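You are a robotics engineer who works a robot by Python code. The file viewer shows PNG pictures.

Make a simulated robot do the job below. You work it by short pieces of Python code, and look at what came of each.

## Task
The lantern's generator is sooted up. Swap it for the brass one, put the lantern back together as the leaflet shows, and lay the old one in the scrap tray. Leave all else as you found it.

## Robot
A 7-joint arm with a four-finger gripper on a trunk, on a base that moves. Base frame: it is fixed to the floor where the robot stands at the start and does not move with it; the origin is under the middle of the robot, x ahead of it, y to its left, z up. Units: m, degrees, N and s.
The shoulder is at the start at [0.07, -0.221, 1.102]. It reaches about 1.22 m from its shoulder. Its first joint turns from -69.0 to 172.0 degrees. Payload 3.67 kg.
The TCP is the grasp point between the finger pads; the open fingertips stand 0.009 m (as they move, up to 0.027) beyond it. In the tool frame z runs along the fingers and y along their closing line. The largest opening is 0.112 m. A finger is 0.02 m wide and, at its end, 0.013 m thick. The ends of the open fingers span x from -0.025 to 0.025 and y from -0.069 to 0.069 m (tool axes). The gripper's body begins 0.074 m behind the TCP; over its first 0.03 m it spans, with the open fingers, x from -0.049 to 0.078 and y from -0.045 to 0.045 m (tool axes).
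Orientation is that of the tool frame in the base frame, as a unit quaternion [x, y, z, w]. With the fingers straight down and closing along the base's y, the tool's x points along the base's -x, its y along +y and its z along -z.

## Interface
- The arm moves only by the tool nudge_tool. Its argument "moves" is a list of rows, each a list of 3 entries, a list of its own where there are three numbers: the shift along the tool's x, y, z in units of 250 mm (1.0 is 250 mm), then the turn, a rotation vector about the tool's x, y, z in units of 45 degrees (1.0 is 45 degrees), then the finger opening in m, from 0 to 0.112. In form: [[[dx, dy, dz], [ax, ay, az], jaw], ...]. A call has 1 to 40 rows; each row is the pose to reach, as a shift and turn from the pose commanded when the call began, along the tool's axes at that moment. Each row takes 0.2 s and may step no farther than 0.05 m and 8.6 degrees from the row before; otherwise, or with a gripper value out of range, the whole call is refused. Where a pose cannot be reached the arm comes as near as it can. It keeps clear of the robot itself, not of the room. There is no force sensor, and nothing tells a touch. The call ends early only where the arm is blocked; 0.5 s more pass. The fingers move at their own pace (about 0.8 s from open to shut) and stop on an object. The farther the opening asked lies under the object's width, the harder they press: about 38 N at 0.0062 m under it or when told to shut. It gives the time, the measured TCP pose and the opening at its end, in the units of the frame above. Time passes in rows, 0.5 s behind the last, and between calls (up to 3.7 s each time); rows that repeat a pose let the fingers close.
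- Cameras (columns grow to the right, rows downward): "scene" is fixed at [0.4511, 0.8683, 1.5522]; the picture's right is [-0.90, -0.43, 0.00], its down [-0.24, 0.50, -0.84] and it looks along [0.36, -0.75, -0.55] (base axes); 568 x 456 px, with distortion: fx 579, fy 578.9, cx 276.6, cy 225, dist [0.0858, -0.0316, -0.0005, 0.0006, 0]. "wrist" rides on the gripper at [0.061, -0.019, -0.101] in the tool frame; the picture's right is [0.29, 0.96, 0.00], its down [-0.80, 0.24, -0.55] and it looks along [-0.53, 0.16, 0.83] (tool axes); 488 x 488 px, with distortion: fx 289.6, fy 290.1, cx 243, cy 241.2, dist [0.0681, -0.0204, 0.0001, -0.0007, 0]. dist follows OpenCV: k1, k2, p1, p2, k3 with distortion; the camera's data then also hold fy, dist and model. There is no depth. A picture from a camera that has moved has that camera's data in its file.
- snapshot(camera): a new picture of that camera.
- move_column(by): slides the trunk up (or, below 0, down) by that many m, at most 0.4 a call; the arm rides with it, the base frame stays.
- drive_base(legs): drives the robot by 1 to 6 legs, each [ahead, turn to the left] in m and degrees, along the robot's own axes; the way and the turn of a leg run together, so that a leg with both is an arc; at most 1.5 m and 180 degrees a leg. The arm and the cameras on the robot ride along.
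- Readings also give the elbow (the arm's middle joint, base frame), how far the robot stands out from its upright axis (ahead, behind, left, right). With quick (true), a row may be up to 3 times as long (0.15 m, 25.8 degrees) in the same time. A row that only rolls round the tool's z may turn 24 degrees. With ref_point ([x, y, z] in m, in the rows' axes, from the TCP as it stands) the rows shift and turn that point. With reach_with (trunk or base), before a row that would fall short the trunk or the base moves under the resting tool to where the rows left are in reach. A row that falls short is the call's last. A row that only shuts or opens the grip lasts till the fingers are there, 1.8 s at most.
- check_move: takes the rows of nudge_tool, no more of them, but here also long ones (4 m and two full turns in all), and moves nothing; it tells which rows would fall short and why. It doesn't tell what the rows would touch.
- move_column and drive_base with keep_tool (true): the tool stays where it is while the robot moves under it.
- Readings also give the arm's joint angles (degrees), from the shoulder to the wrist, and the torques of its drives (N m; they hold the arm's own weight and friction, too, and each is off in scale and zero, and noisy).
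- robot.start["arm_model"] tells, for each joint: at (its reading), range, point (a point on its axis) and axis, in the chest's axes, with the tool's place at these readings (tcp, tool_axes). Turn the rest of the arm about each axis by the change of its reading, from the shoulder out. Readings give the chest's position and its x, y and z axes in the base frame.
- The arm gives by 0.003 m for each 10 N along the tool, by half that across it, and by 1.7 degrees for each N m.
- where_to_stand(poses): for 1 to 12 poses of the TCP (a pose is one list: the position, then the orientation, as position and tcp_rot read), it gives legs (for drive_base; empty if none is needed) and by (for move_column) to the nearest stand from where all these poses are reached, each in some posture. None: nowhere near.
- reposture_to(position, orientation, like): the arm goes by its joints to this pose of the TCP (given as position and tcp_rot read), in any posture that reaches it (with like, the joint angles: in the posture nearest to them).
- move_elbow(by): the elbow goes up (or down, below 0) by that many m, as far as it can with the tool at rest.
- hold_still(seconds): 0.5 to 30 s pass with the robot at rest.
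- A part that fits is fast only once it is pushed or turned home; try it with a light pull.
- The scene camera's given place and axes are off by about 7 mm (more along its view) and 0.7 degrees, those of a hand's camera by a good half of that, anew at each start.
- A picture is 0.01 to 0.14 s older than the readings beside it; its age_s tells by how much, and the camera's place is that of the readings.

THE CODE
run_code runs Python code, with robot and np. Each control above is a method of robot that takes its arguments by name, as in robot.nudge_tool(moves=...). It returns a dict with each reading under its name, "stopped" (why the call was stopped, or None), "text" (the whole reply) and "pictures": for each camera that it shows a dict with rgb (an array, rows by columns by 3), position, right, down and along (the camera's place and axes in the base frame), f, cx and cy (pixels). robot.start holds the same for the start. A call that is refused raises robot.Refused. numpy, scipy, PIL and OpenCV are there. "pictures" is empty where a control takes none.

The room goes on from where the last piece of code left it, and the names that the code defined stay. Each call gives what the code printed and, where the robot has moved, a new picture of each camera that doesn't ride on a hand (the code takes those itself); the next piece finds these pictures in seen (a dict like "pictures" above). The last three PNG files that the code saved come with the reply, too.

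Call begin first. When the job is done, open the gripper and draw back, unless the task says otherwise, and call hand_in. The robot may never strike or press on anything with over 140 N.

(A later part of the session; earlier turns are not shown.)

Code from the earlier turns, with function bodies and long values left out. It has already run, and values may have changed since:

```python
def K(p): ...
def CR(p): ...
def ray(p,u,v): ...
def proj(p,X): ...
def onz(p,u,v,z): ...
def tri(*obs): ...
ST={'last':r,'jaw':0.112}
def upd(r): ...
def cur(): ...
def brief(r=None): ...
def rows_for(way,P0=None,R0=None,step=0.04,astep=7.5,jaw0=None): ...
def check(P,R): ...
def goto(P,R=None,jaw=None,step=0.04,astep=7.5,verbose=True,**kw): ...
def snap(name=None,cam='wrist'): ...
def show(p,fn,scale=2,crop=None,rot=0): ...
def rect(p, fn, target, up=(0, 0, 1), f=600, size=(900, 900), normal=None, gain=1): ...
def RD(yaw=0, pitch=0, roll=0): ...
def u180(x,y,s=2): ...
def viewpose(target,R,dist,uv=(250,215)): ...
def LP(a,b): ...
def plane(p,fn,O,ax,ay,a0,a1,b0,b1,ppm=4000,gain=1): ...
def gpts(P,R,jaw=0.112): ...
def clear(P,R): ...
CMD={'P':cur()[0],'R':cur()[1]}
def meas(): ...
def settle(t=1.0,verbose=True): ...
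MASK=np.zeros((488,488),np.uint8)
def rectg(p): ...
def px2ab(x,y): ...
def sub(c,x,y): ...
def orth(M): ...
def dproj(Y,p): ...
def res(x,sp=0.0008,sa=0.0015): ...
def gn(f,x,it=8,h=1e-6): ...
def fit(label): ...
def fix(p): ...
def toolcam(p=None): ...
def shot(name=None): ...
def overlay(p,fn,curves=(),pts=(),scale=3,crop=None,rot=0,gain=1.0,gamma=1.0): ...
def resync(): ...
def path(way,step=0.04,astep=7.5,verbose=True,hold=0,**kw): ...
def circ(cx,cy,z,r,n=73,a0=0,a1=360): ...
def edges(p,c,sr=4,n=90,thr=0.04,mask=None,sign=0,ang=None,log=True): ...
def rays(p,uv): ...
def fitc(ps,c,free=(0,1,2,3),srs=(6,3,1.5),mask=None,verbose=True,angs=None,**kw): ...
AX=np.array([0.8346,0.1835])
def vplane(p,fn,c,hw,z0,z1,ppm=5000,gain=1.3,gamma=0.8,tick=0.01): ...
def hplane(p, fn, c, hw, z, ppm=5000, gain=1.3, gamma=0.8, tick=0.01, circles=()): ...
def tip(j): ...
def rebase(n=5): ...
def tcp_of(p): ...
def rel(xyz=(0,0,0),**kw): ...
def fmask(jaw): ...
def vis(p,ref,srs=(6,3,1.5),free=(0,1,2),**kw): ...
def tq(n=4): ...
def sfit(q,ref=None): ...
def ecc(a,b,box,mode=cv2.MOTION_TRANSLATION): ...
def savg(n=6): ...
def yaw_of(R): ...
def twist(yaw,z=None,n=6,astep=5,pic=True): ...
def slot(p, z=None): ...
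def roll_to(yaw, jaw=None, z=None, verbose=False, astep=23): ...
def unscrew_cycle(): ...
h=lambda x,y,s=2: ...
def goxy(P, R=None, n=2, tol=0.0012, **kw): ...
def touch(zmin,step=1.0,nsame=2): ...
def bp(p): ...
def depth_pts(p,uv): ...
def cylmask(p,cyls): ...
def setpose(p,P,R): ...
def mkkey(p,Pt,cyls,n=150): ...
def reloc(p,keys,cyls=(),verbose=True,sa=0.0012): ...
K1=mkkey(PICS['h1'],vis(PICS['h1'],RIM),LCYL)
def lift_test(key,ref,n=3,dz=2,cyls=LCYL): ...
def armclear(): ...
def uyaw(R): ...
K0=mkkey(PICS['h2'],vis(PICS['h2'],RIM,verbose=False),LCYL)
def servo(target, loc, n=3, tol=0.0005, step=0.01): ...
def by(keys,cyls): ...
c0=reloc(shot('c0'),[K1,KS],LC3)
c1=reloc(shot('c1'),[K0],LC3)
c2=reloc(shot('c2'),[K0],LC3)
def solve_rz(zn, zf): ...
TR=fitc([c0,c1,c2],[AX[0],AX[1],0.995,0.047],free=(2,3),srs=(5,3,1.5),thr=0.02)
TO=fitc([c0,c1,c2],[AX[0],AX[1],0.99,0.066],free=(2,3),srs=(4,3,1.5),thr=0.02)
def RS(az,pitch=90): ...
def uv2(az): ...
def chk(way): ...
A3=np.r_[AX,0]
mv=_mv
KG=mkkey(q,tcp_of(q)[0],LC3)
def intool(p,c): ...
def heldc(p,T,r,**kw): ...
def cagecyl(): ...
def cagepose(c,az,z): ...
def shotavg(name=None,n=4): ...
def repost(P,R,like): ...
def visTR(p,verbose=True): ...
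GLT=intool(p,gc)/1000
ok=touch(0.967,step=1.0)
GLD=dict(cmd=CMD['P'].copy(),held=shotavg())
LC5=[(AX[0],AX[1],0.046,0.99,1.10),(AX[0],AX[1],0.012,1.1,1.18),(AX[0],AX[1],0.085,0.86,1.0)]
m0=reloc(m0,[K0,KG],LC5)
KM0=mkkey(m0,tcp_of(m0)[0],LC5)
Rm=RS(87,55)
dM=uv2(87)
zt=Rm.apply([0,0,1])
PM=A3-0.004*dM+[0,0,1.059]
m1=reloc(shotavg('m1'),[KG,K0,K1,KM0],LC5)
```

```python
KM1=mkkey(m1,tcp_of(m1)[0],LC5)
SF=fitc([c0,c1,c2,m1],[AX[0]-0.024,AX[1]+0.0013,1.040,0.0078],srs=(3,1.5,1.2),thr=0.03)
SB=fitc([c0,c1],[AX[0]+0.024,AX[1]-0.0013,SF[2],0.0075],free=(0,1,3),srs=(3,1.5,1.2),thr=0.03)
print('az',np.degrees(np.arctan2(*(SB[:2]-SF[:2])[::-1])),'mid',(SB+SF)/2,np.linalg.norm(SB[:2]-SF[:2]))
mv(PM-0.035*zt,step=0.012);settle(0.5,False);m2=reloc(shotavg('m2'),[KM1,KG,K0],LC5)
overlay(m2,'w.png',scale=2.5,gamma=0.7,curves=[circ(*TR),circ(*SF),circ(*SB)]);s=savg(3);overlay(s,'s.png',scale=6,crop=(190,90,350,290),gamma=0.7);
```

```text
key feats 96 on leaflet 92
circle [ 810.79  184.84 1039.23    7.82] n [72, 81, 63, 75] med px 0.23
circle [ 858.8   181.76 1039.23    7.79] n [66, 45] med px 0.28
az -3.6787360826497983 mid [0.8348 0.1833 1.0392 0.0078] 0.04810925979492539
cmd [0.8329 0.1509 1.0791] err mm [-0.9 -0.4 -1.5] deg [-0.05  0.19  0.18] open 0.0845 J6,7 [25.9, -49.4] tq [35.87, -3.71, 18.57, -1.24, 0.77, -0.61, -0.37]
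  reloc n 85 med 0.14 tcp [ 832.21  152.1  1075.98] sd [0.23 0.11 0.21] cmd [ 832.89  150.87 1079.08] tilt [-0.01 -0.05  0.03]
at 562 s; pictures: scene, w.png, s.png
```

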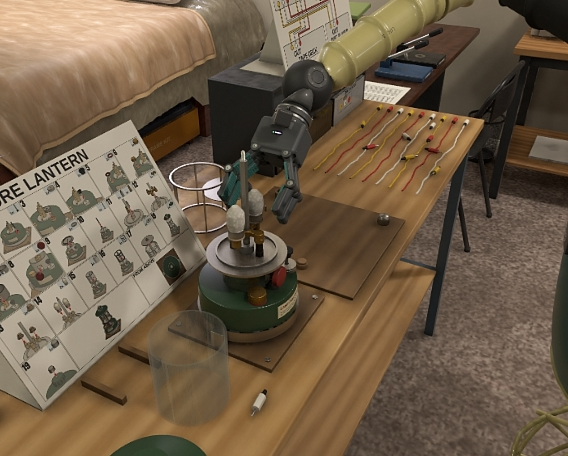

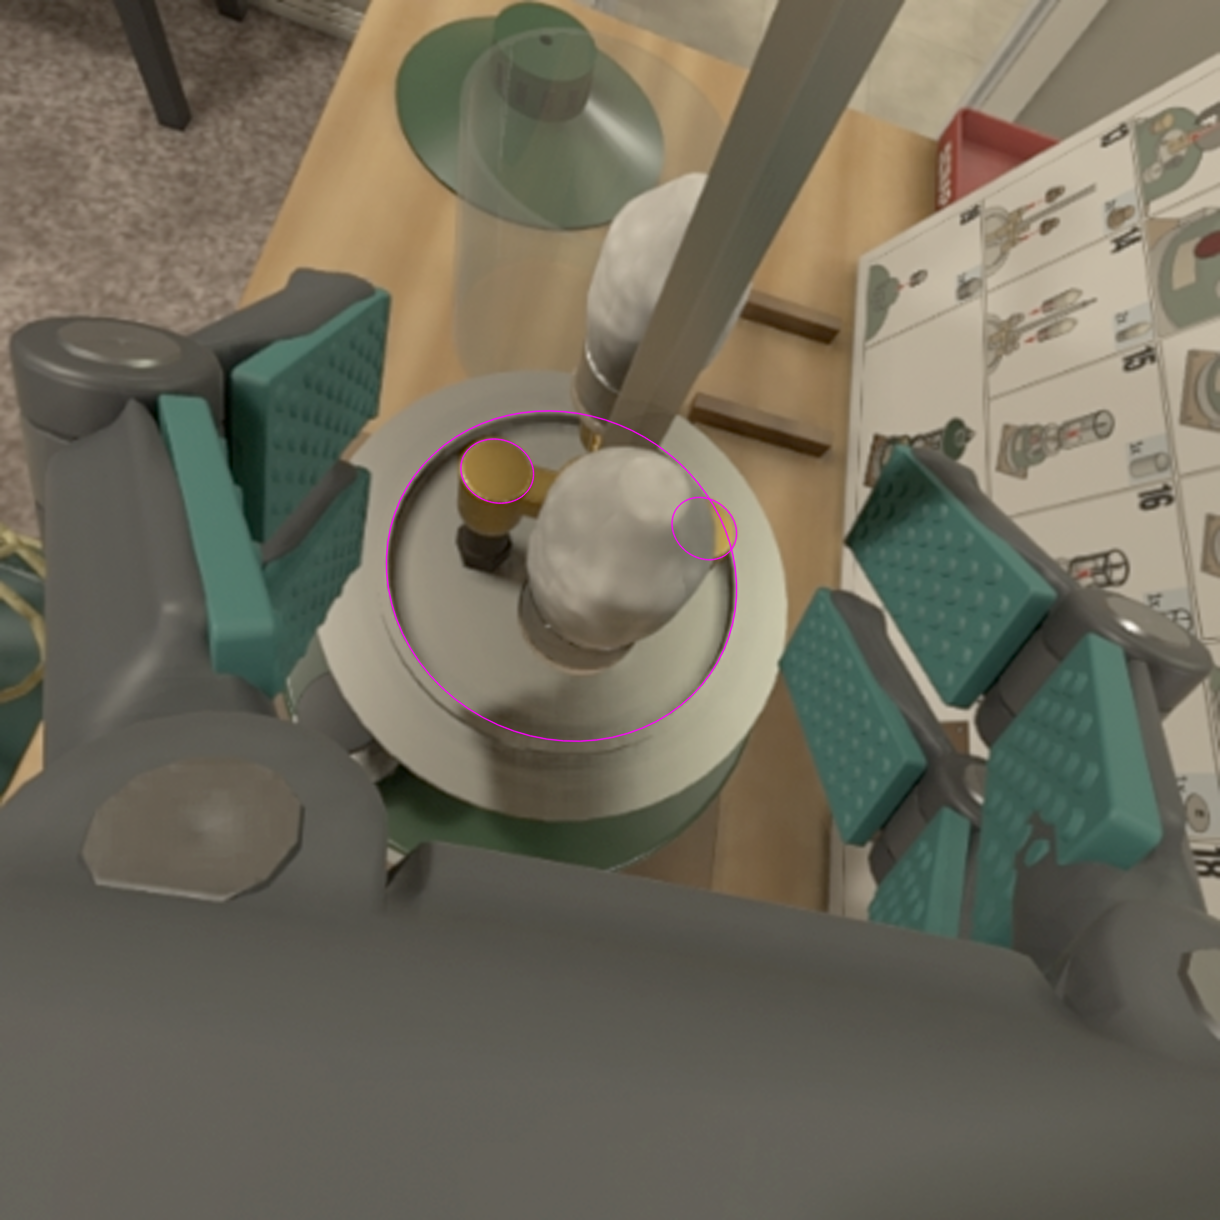

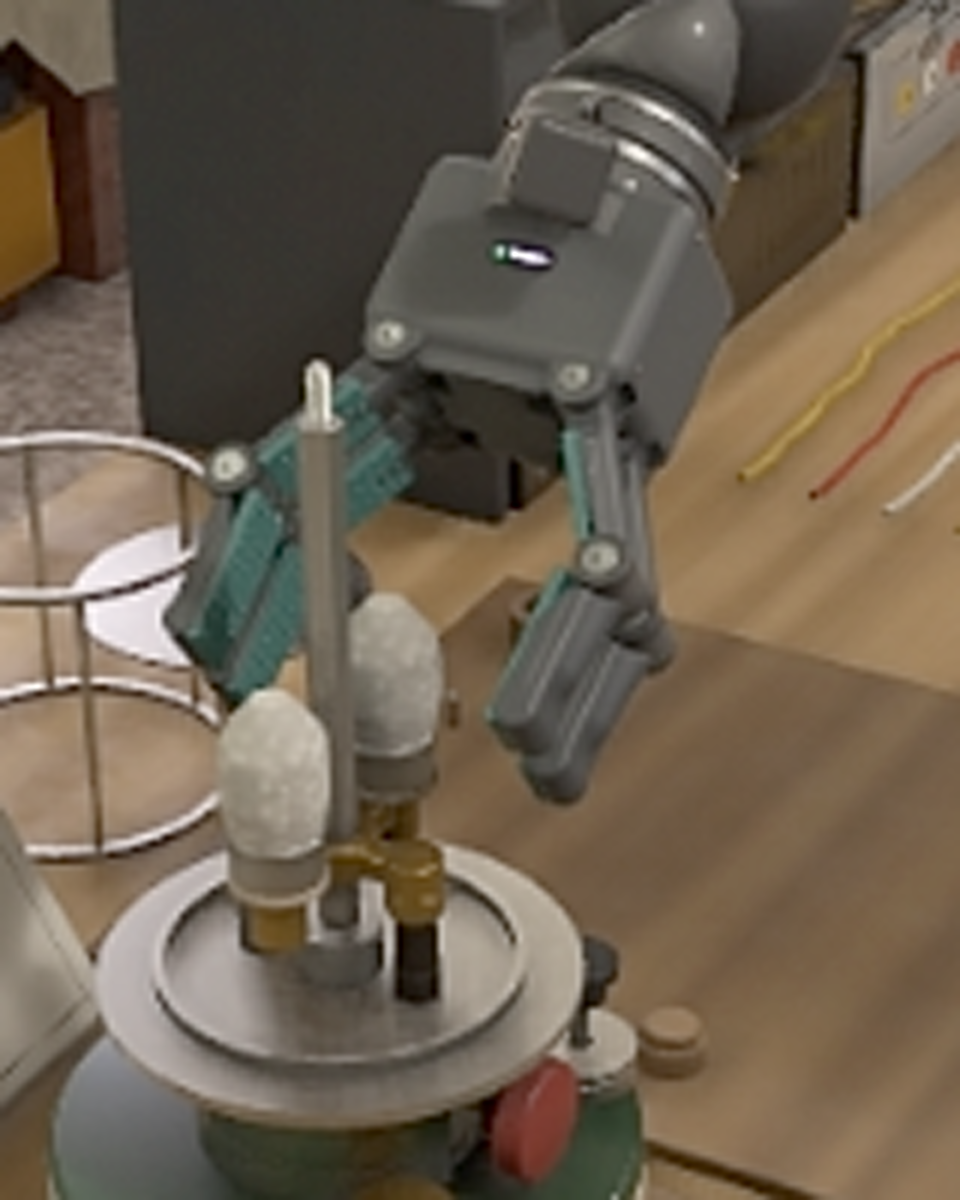

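```python
Rm=RS(86.4,55);dM=uv2(86.4);zt=Rm.apply([0,0,1]);PM=A3-0.004*dM+[0,0,1.059]
KM2=mkkey(m2,tcp_of(m2)[0],LC5)
mv(PM-0.006*zt+[0.0005,-0.001,0.002],Rm,jaw=0.078,step=0.008)
p,Pt=servo(PM,by([KM2,KM1],LC5),n=4,tol=0.0005,step=0.004);m3=reloc(shotavg('m3'),[KM2,KM1],LC5);visTR(m3);print(PM)
overlay(m3,'w.png',scale=2.5,gamma=0.7,curves=[circ(*TR),circ(*SF),circ(*SB)]);s=savg(3);overlay(s,'s.png',scale=6,crop=(190,90,350,290),gamma=0.7);
```

```text
key feats 64 on leaflet 61
cmd [0.8345 0.1736 1.0644] err mm [-0.9  0.5  0.5] deg [ 0.23 -0.03  0.3 ] open 0.078 J6,7 [22.4, -47.5] tq [36.73, -4.36, 17.75, 0.25, 0.52, -0.65, -0.39]
  reloc n 83 med 0.08 tcp [ 835.08  174.64 1062.  ] sd [0.23 0.09 0.19] cmd [ 834.54  173.6  1064.44] tilt [ 0.2  -0.37  0.15]
  reloc n 74 med 0.09 tcp [ 834.51  179.47 1059.28] sd [0.25 0.09 0.2 ] cmd [ 833.92  177.74 1061.9 ] tilt [ 0.17 -0.35  0.11]
  reloc n 74 med 0.08 tcp [ 834.5   179.45 1059.3 ] sd [0.25 0.09 0.2 ] cmd [ 833.92  177.74 1061.9 ] tilt [ 0.17 -0.35  0.11]
  TR tcp [ 834.19  179.16 1061.12] cmd [ 833.92  177.74 1061.9 ] tq 37.9
[0.8343 0.1795 1.059 ]
at 565 s; pictures: scene, w.png, s.png
```

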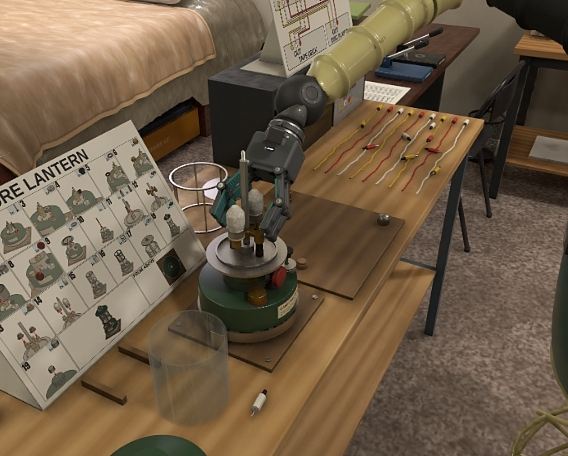

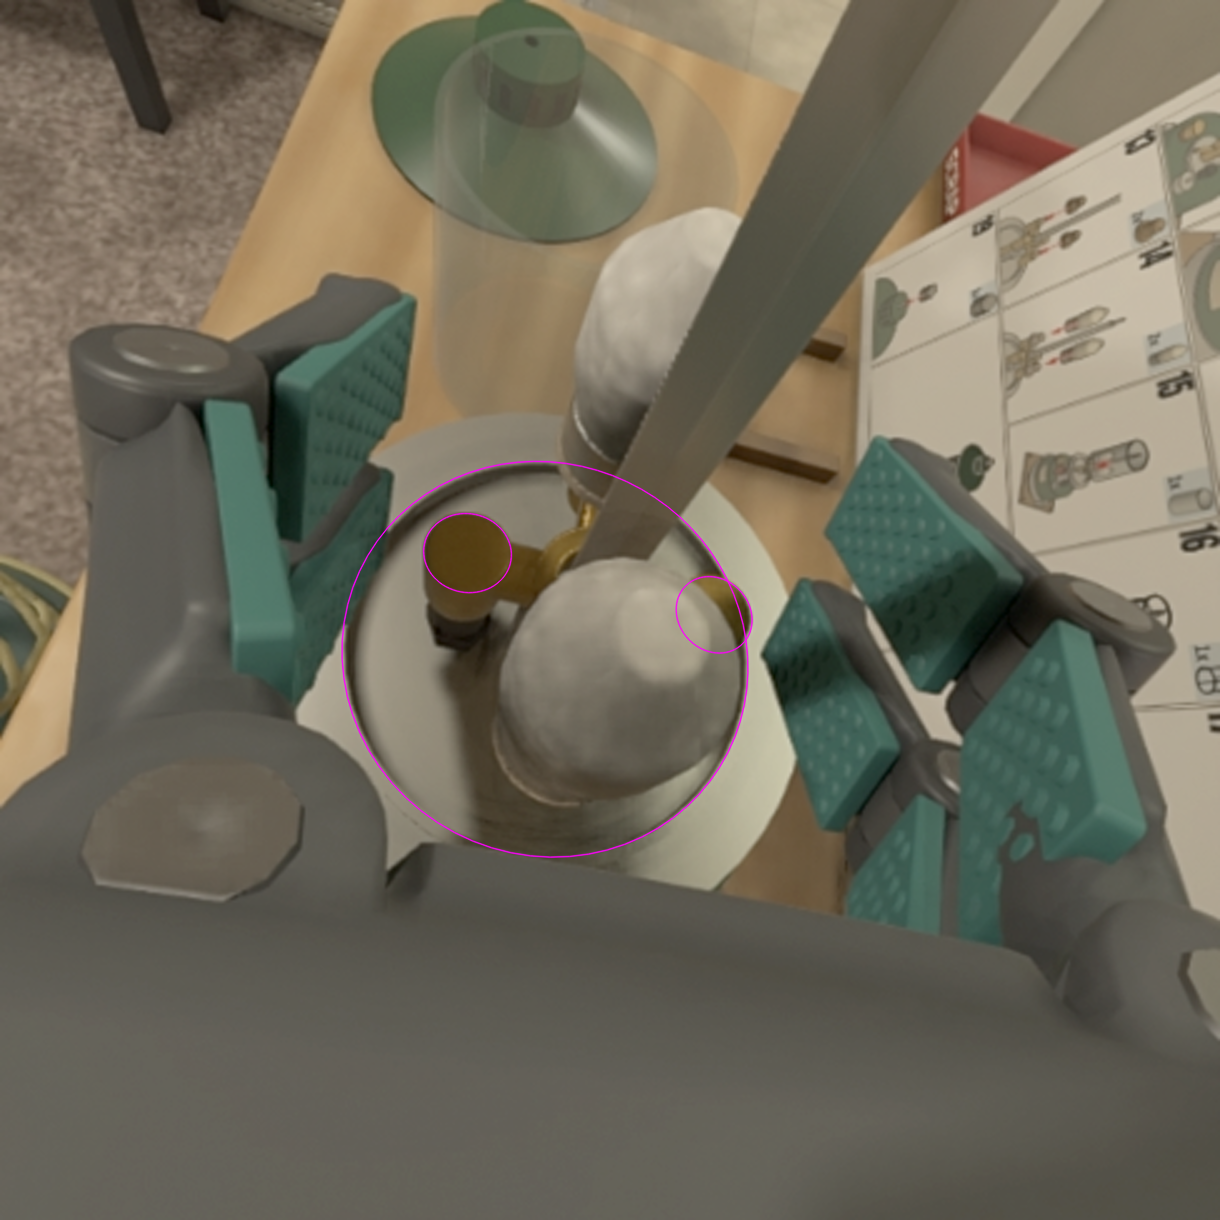

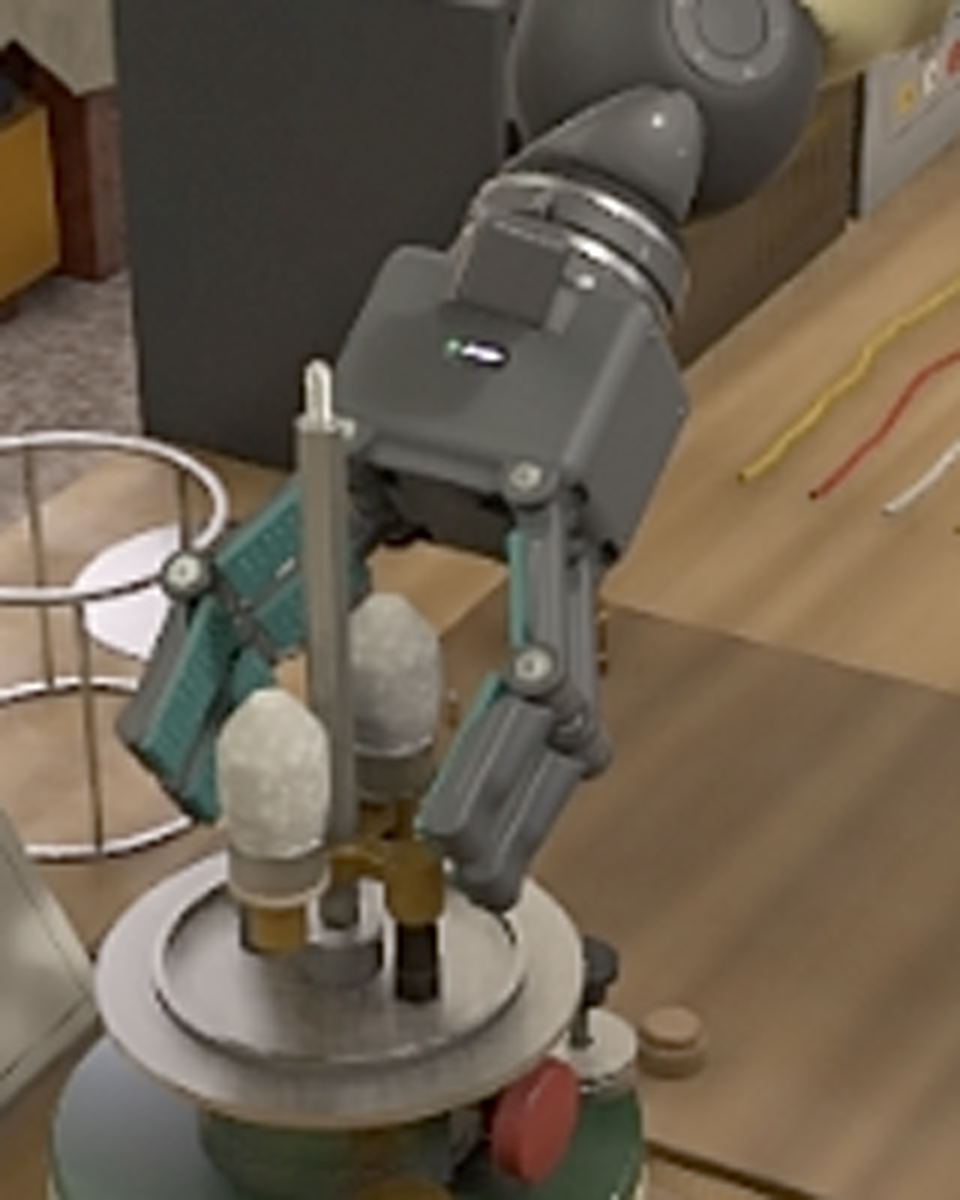

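```python
rel((0.2,0.4,-1.3),verbose=False);mv(jaw=0.057,hold=3);settle(0.5);mg=shotavg('mg');Pt=visTR(mg);t0=tq(3)
sf=fitc([mg],SF,free=(0,1,2),srs=(4,2,1.2),thr=0.03);MFT=intool(mg,sf)/1000;print(MFT)
MUP=[]
for dz in (2,2,2):
    rel((0,0,dz),verbose=False);p=shotavg();visTR(p);heldc(p,MFT,SF[3],mask=None,thr=0.03);MUP.append(p)
overlay(p,'w.png',scale=2.5,gamma=0.7);s=savg(3);overlay(s,'s.png',scale=8,crop=(200,160,310,290),gamma=0.7);
```

```text
cmd [0.8341 0.1781 1.0606] err mm [ 0.6  1.  -1.3] deg [0.31 0.04 0.34] open 0.064 J6,7 [21.7, -47.2] tq [35.87, -4.8, 17.56, 0.5, 0.99, -0.33, -0.48]
   settled err [ 0.6  1.1 -1.3] [0.31 0.04 0.34] open 0.064
  TR tcp [ 834.6   179.4  1059.63] cmd [ 834.12  178.14 1060.6 ] tq 36.1
circle [ 810.94  185.67 1041.1     7.82] n [73] med px 0.07
[-0.0134 -0.0245  0.0155]
  TR tcp [ 834.69  179.37 1061.64] cmd [ 834.12  178.14 1062.6 ] tq 39.01
   part in tool [-13.46 -24.5   15.65] at [ 809.8  184.8 1041.9] open 0.064
  TR tcp [ 834.79  179.19 1064.24] cmd [ 834.12  178.14 1064.6 ] tq 37.77
   part in tool [-13.44 -24.5   15.59] at [ 810.3  184.8 1045.8] open 0.064
  TR tcp [ 835.16  178.53 1065.58] cmd [ 834.12  178.14 1066.6 ] tq 38.18
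   part in tool [-13.54 -24.5   15.78] at [ 811.2  184.  1047.1] open 0.064
at 571 s; pictures: scene, w.png, s.png
```

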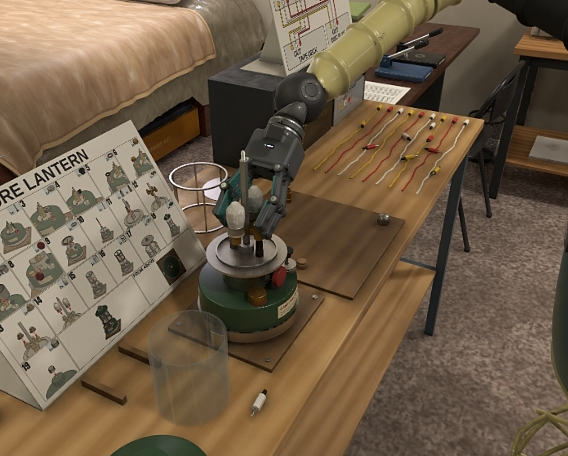

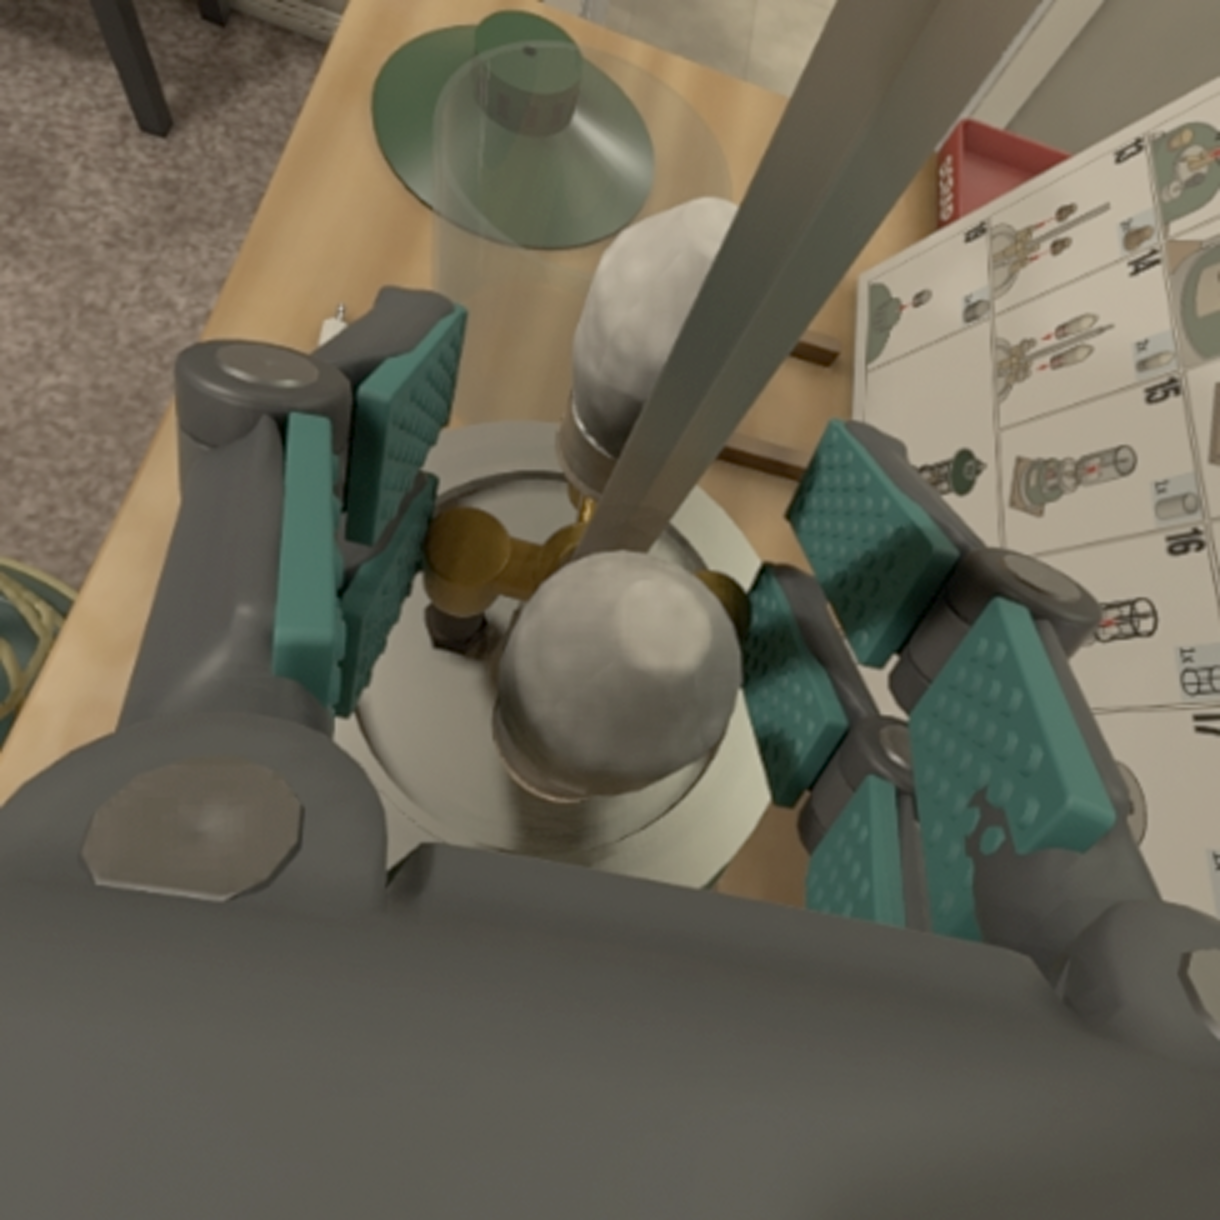

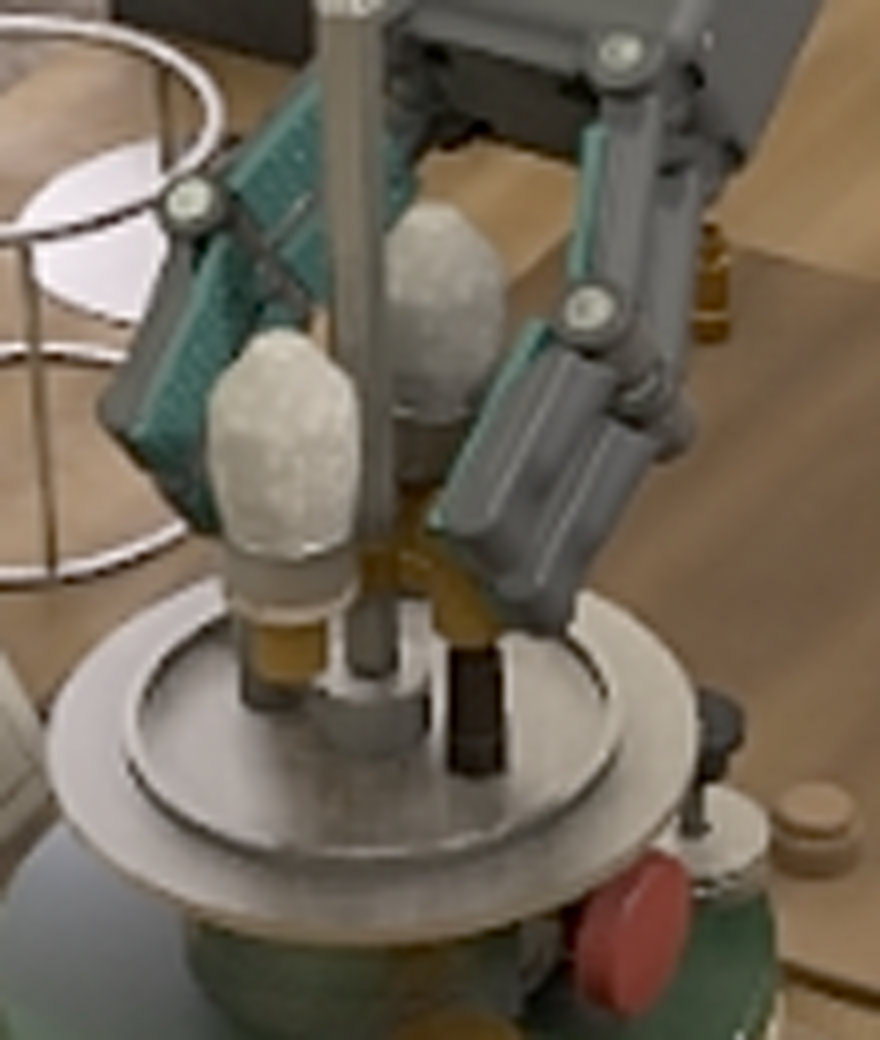

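```python
MXY=np.array([0.8346,0.1794])
for k in range(13):
    rel((0,0,8 if k<2 else 13),step=0.004,verbose=False);p=shotavg(n=2);Pt=visTR(p);c=heldc(p,MFT,SF[3],mask=None,thr=0.03);p['Pt']=Pt;MUP.append(p)
    if CMD['P'][2]-Pt[2]>0.004 or np.abs(intool(p,c)-MFT*1000).max()>1.5: print('check');break
    e=MXY-Pt[:2]
    if np.abs(e).max()>0.0007: mv(CMD['P']+np.r_[np.clip(e*0.5,-0.0007,0.0007),0],verbose=False)
overlay(p,'w.png',scale=2.5,gamma=0.7);s=savg(3);overlay(s,'s.png',scale=5,crop=(180,60,340,290),gamma=0.7);
```

```text
TR tcp [ 834.79  177.76 1073.86] cmd [ 834.12  178.14 1074.6 ] tq 38.0
   part in tool [-13.39 -24.52  15.58] at [ 810.3  184.4 1054.9] open 0.064
  TR tcp [ 835.2   179.98 1080.99] cmd [ 834.03  178.84 1082.6 ] tq 37.98
   part in tool [-13.41 -24.48  15.58] at [ 811.6  185.8 1063.7] open 0.064
  TR tcp [ 836.06  179.96 1094.49] cmd [ 834.03  178.84 1095.6 ] tq 38.06
   part in tool [-13.74 -24.51  16.17] at [ 810.7  185.6 1075.2] open 0.064
  TR tcp [ 828.77  173.62 1116.72] cmd [ 833.33  178.56 1108.6 ] tq 36.64
   part in tool [-13.6  -24.48  15.93] at [ 809.   184.4 1089.9] open 0.064
  TR tcp [ 837.84  181.63 1115.16] cmd [ 834.03  179.26 1121.6 ] tq 36.0
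   part in tool [-13.57 -24.47  15.85] at [ 810.9  184.8 1100.3] open 0.064
check
at 578 s; pictures: scene, w.png, s.png
```

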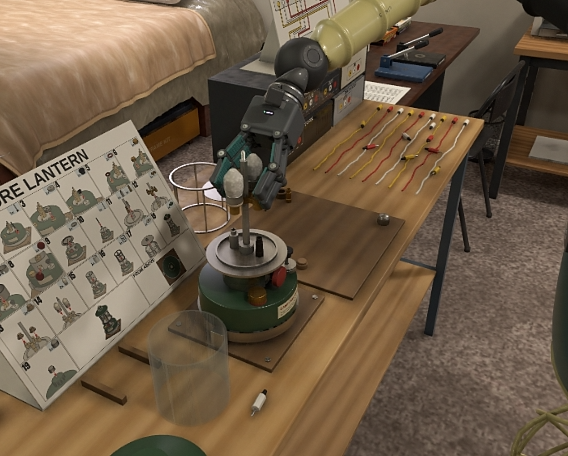

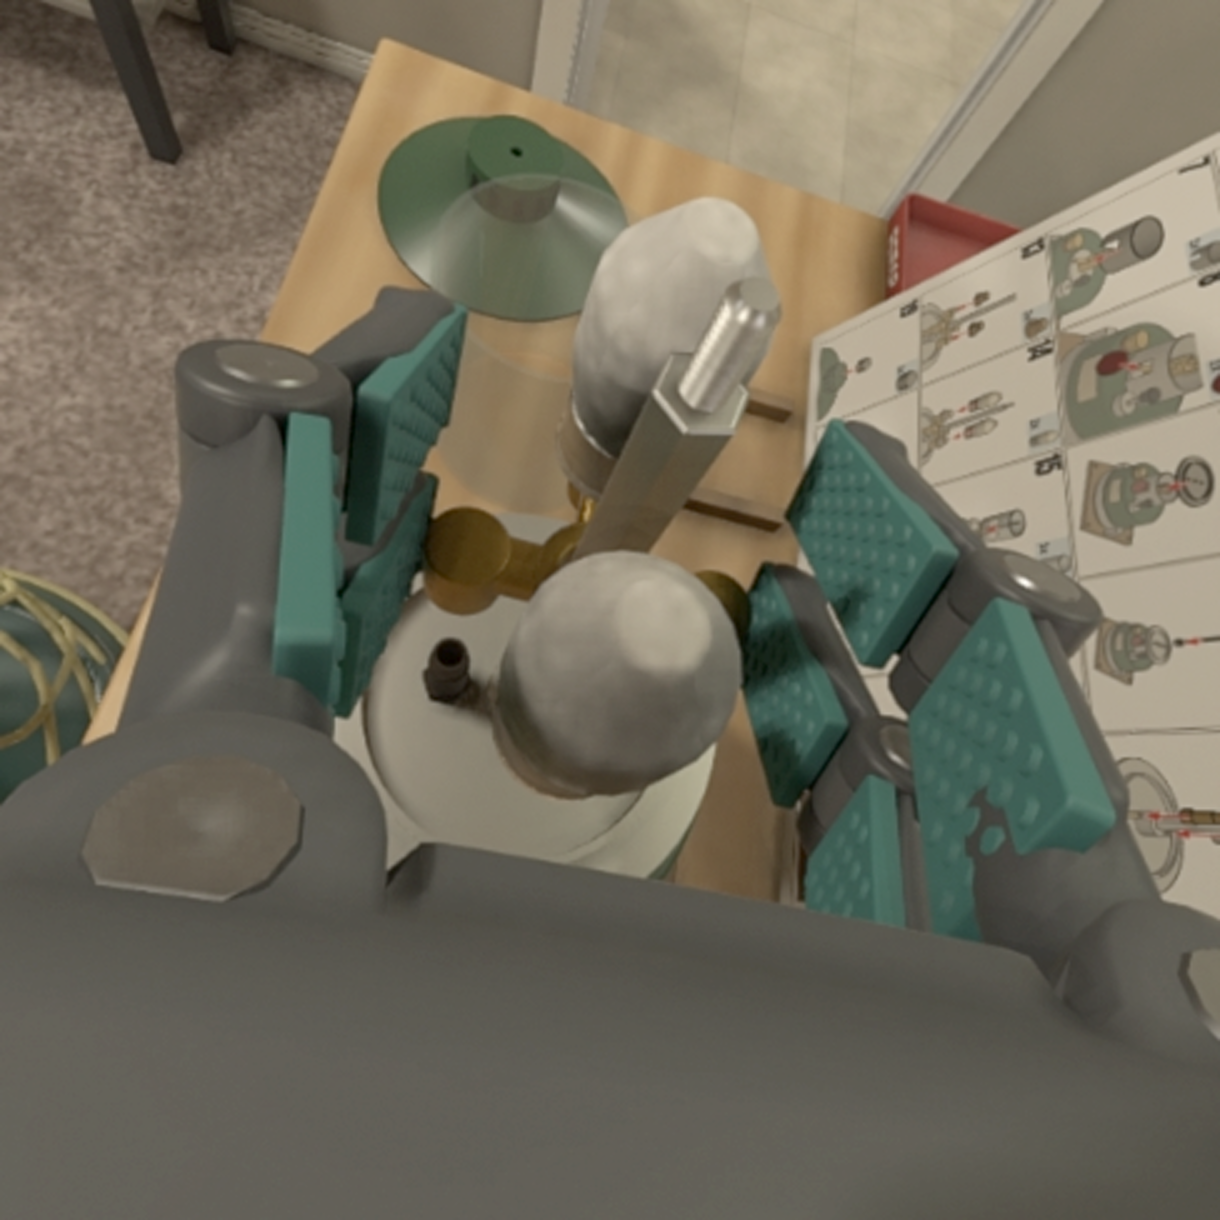

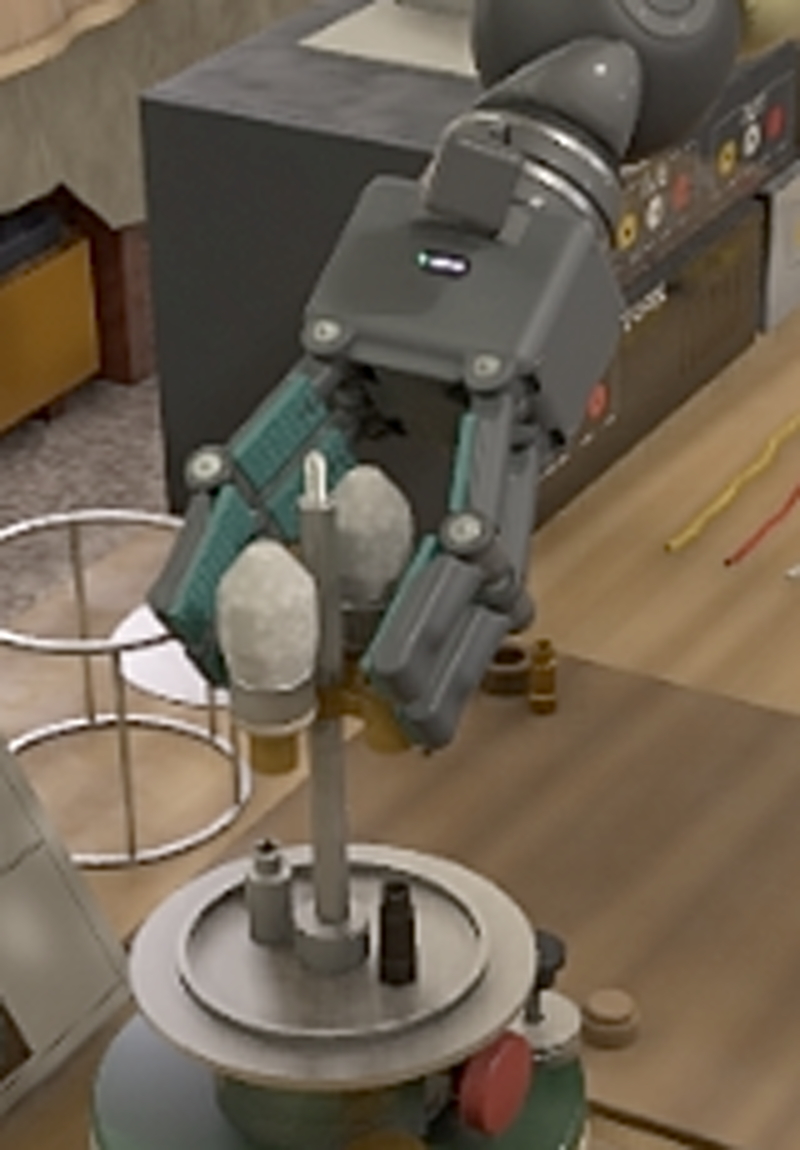

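```python
def mcyl(): return LC5+[(AX[0],AX[1],0.046,1.0,CMD['P'][2]+0.04)]
KMG=mkkey(mg,np.array([0.8346,0.1794,1.0596]),LC5)
for p_ in MUP: reloc(p_,[KMG],LC5)
mv([0.8339,0.1787,CMD['P'][2]],verbose=False)
for k in range(8):
    rel((0,0,13),step=0.004,verbose=False);p=shotavg(n=2);q=reloc(p,[KMG],mcyl());Pt=tcp_of(q)[0];c=heldc(q,MFT,SF[3],mask=None,thr=0.03);p['Pt']=Pt;MUP.append(p)
    if CMD['P'][2]-cur()[0][2]>0.005 or np.abs(intool(q,c)-MFT*1000).max()>1.5: print('check');break
overlay(p,'w.png',scale=2.5,gamma=0.7);s=savg(3);overlay(s,'s.png',scale=5,crop=(180,60,340,290),gamma=0.7);
```

```text
key feats 43 on leaflet 38
  reloc n 43 med 0.09 tcp [ 834.35  179.24 1062.27] sd [0.28 0.1  0.23] cmd [ 834.12  178.14 1062.6 ] tilt [0.19 0.05 0.15]
  reloc n 43 med 0.09 tcp [ 834.34  179.28 1065.23] sd [0.29 0.12 0.25] cmd [ 834.12  178.14 1064.6 ] tilt [0.22 0.1  0.08]
  reloc n 43 med 0.08 tcp [ 835.63  178.65 1066.02] sd [0.29 0.13 0.27] cmd [ 834.12  178.14 1066.6 ] tilt [0.28 0.13 0.2 ]
  reloc n 40 med 0.06 tcp [ 834.77  177.98 1074.14] sd [0.3  0.13 0.31] cmd [ 834.12  178.14 1074.6 ] tilt [ 0.14 -0.02  0.18]
  reloc n 37 med 0.07 tcp [ 834.59  178.93 1082.42] sd [0.32 0.16 0.33] cmd [ 834.03  178.84 1082.6 ] tilt [ 0.23 -0.03  0.27]
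  reloc n 33 med 0.06 tcp [ 835.64  179.31 1095.69] sd [0.34 0.2  0.36] cmd [ 834.03  178.84 1095.6 ] tilt [0.22 0.01 0.2 ]
  reloc n 29 med 0.06 tcp [ 833.96  178.66 1109.39] sd [0.37 0.23 0.38] cmd [ 833.33  178.56 1108.6 ] tilt [ 0.22 -0.01  0.24]
  reloc n 30 med 0.06 tcp [ 835.6   179.25 1121.39] sd [0.37 0.24 0.38] cmd [ 834.03  179.26 1121.6 ] tilt [ 0.16 -0.01  0.2 ]
reloc failed 4
   part in tool [-13.63 -24.49  15.98] at [ 808.8  185.7 1114. ] open 0.064
reloc failed 2
   part in tool [-13.49 -24.44  15.7 ] at [ 810.8  184.8 1128.6] open 0.064
reloc failed 0
   part in tool [-13.55 -24.47  15.86] at [ 809.8  185.5 1139.7] open 0.064
reloc failed 0
   part in tool [-13.47 -24.46  15.72] at [ 810.3  187.  1152.8] open 0.064
reloc failed 0
   part in tool [-13.27 -24.42  15.34] at [ 810.4  185.5 1166.4] open 0.064
reloc failed 0
   part in tool [-13.59 -24.46  15.93] at [ 810.8  185.2 1179.3] open 0.064
reloc failed 0
   part in tool [-13.31 -24.43  15.41] at [ 811.3  183.7 1192.8] open 0.064
reloc failed 0
   part in tool [-13.41 -24.46  15.6 ] at [ 809.4  185.2 1203.8] open 0.064
at 587 s; pictures: scene, w.png, s.png
```

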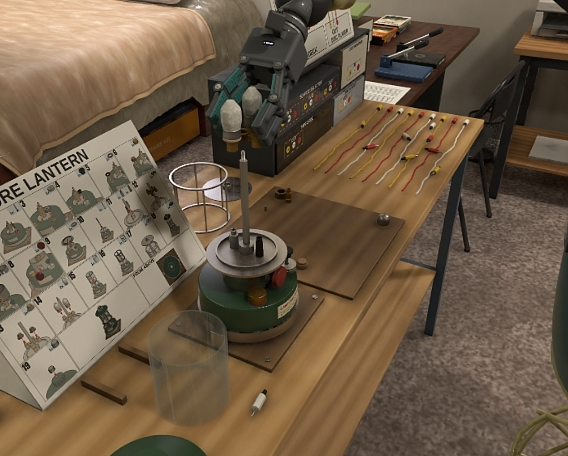

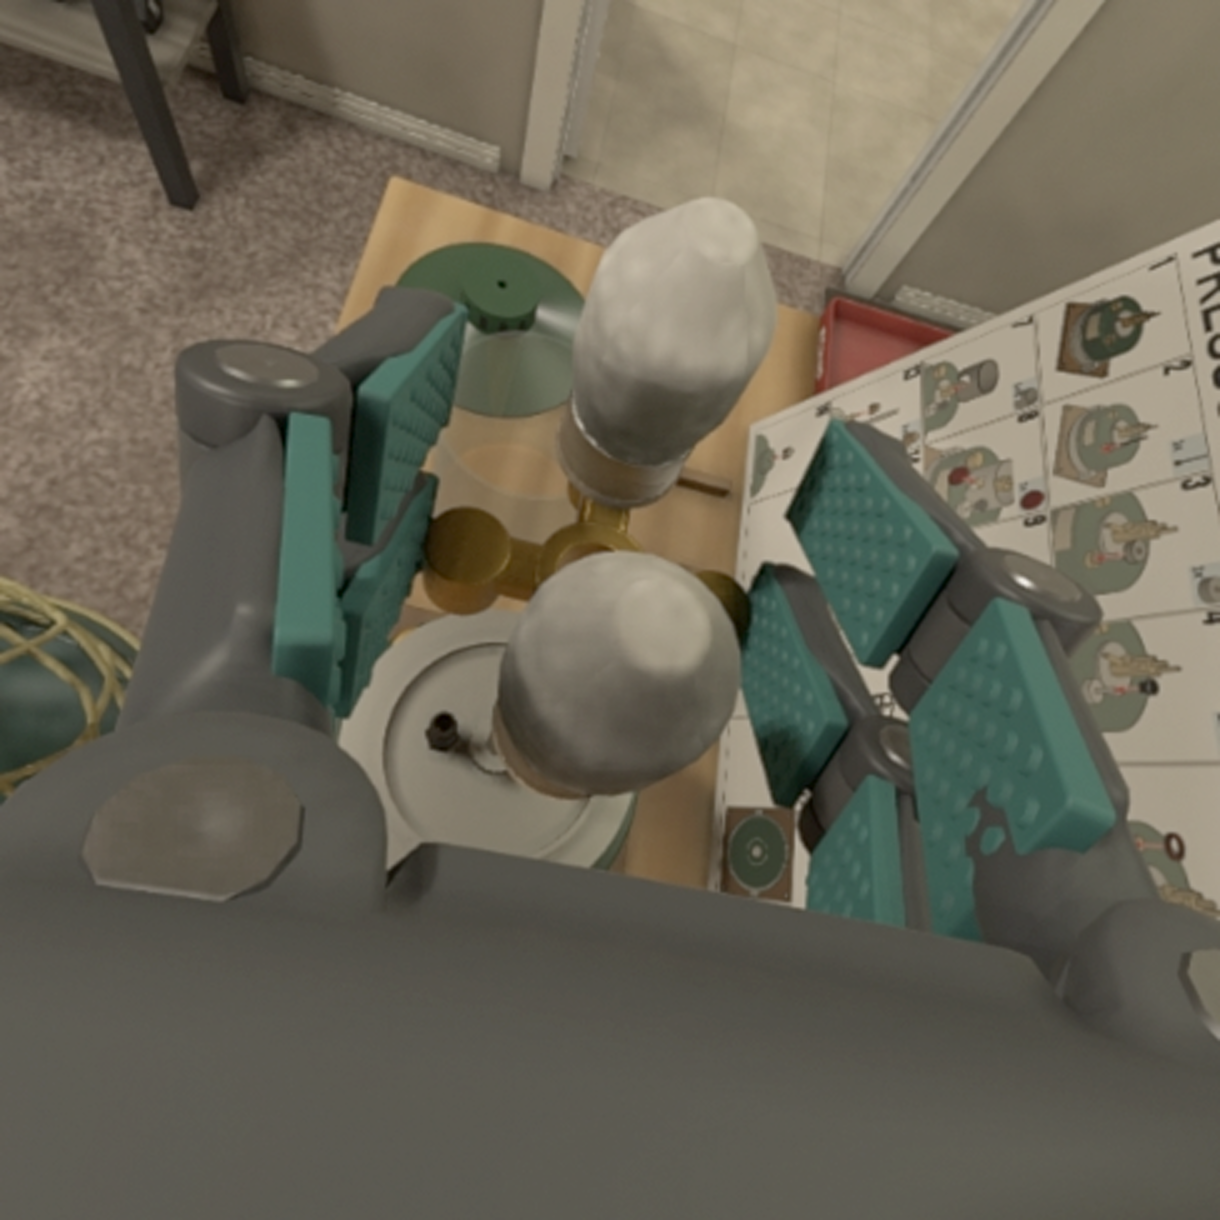

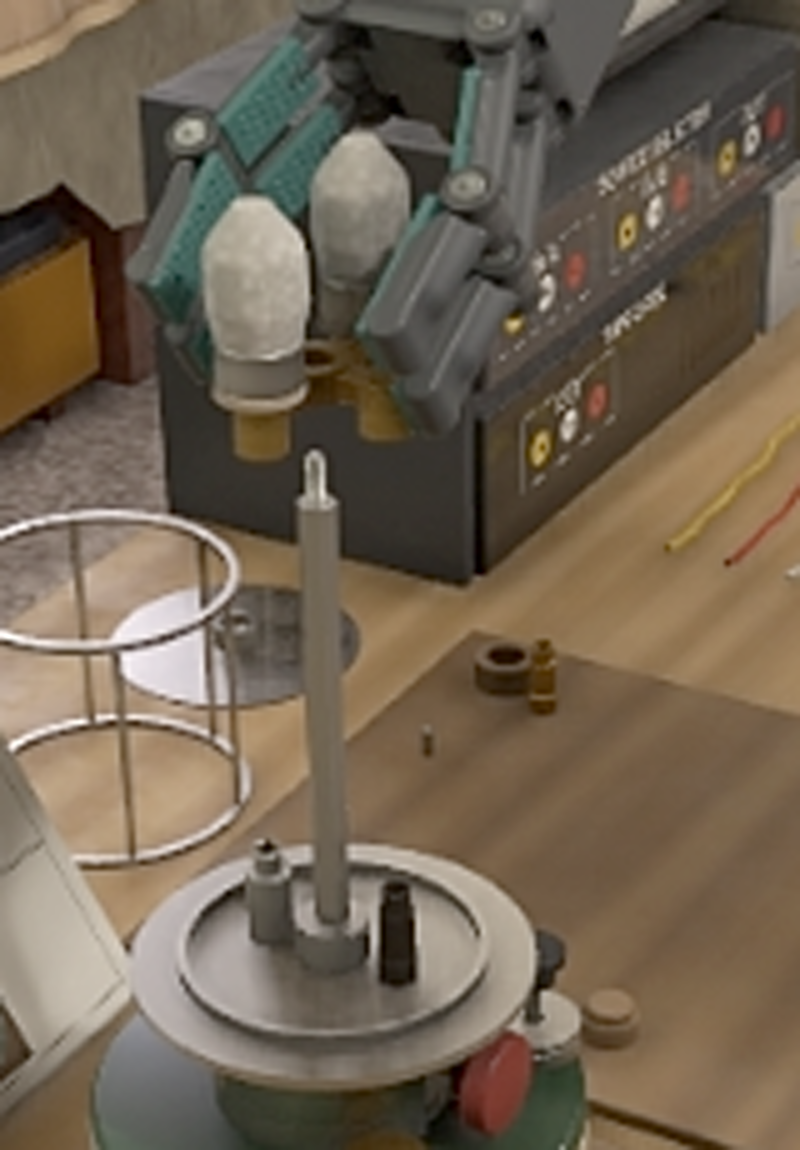

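```python
MTOP=dict(cmd=CMD['P'].copy(),wrist=p,scene=s)
rel((0,0,15),step=0.008,verbose=False)
mv([0.815,-0.06,1.235],step=0.015);mv([0.815,-0.06,0.96],step=0.018);print(ST['last']['joint angles'],ST['last']['elbow'])
goxy([0.815,-0.06,0.913],step=0.01);p=shotavg();heldc(p,MFT,SF[3],mask=None,thr=0.03);ok=touch(0.899,step=1.0)
p=shotavg();heldc(p,MFT,SF[3],mask=None,thr=0.03);overlay(p,'w.png',scale=2,gamma=0.7);s=savg(3);overlay(s,'s.png',scale=7,crop=(260,150,380,280),gamma=0.7);
```

```text
cmd [ 0.815 -0.06   1.235] err mm [ 0.7 -1.  -2. ] deg [0.13 0.09 0.27] open 0.064 J6,7 [55.8, -56.7] tq [25.38, -14.55, 20.1, -2.85, 1.5, -0.45, -0.24]
cmd [ 0.815 -0.06   0.96 ] err mm [ 0.7 -0.3 -0.3] deg [-0.06 -0.01 -0.24] open 0.064 J6,7 [37.6, -80.6] tq [28.0, -3.35, 18.92, 2.96, 1.4, 0.04, -0.26]
[96.8, 73.1, 60.0, 116.2, 141.5, 37.6, -80.6] [0.467, -0.5294, 1.2745]
at [ 0.815  -0.0604  0.9131] cmd [ 0.815 -0.06   0.913] J [91.9, 71.5, 60.1, 113.9, 143.4, 35.3, -86.0]
   part in tool [-13.07 -24.36  15.09] at [790.5 -54.5 894.1] open 0.064
contact [(912.0, 912.4, 27.11), (911.0, 910.2, 28.6), (910.0, 909.3, 28.07), (909.0, 909.4, 26.58), (908.0, 907.0, 30.29), (907.0, 907.0, 28.6), (906.0, 905.4, 29.14), (905.0, 905.5, 28.15), (904.0, 903.3, 27.78), (903.0, 903.3, 25.32), (902.0, 903.3, 24.28)]
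   part in tool [-12.39 -24.35  14.08] at [789.6 -55.3 885.4] open 0.064
at 602 s; pictures: scene, w.png, s.png
```

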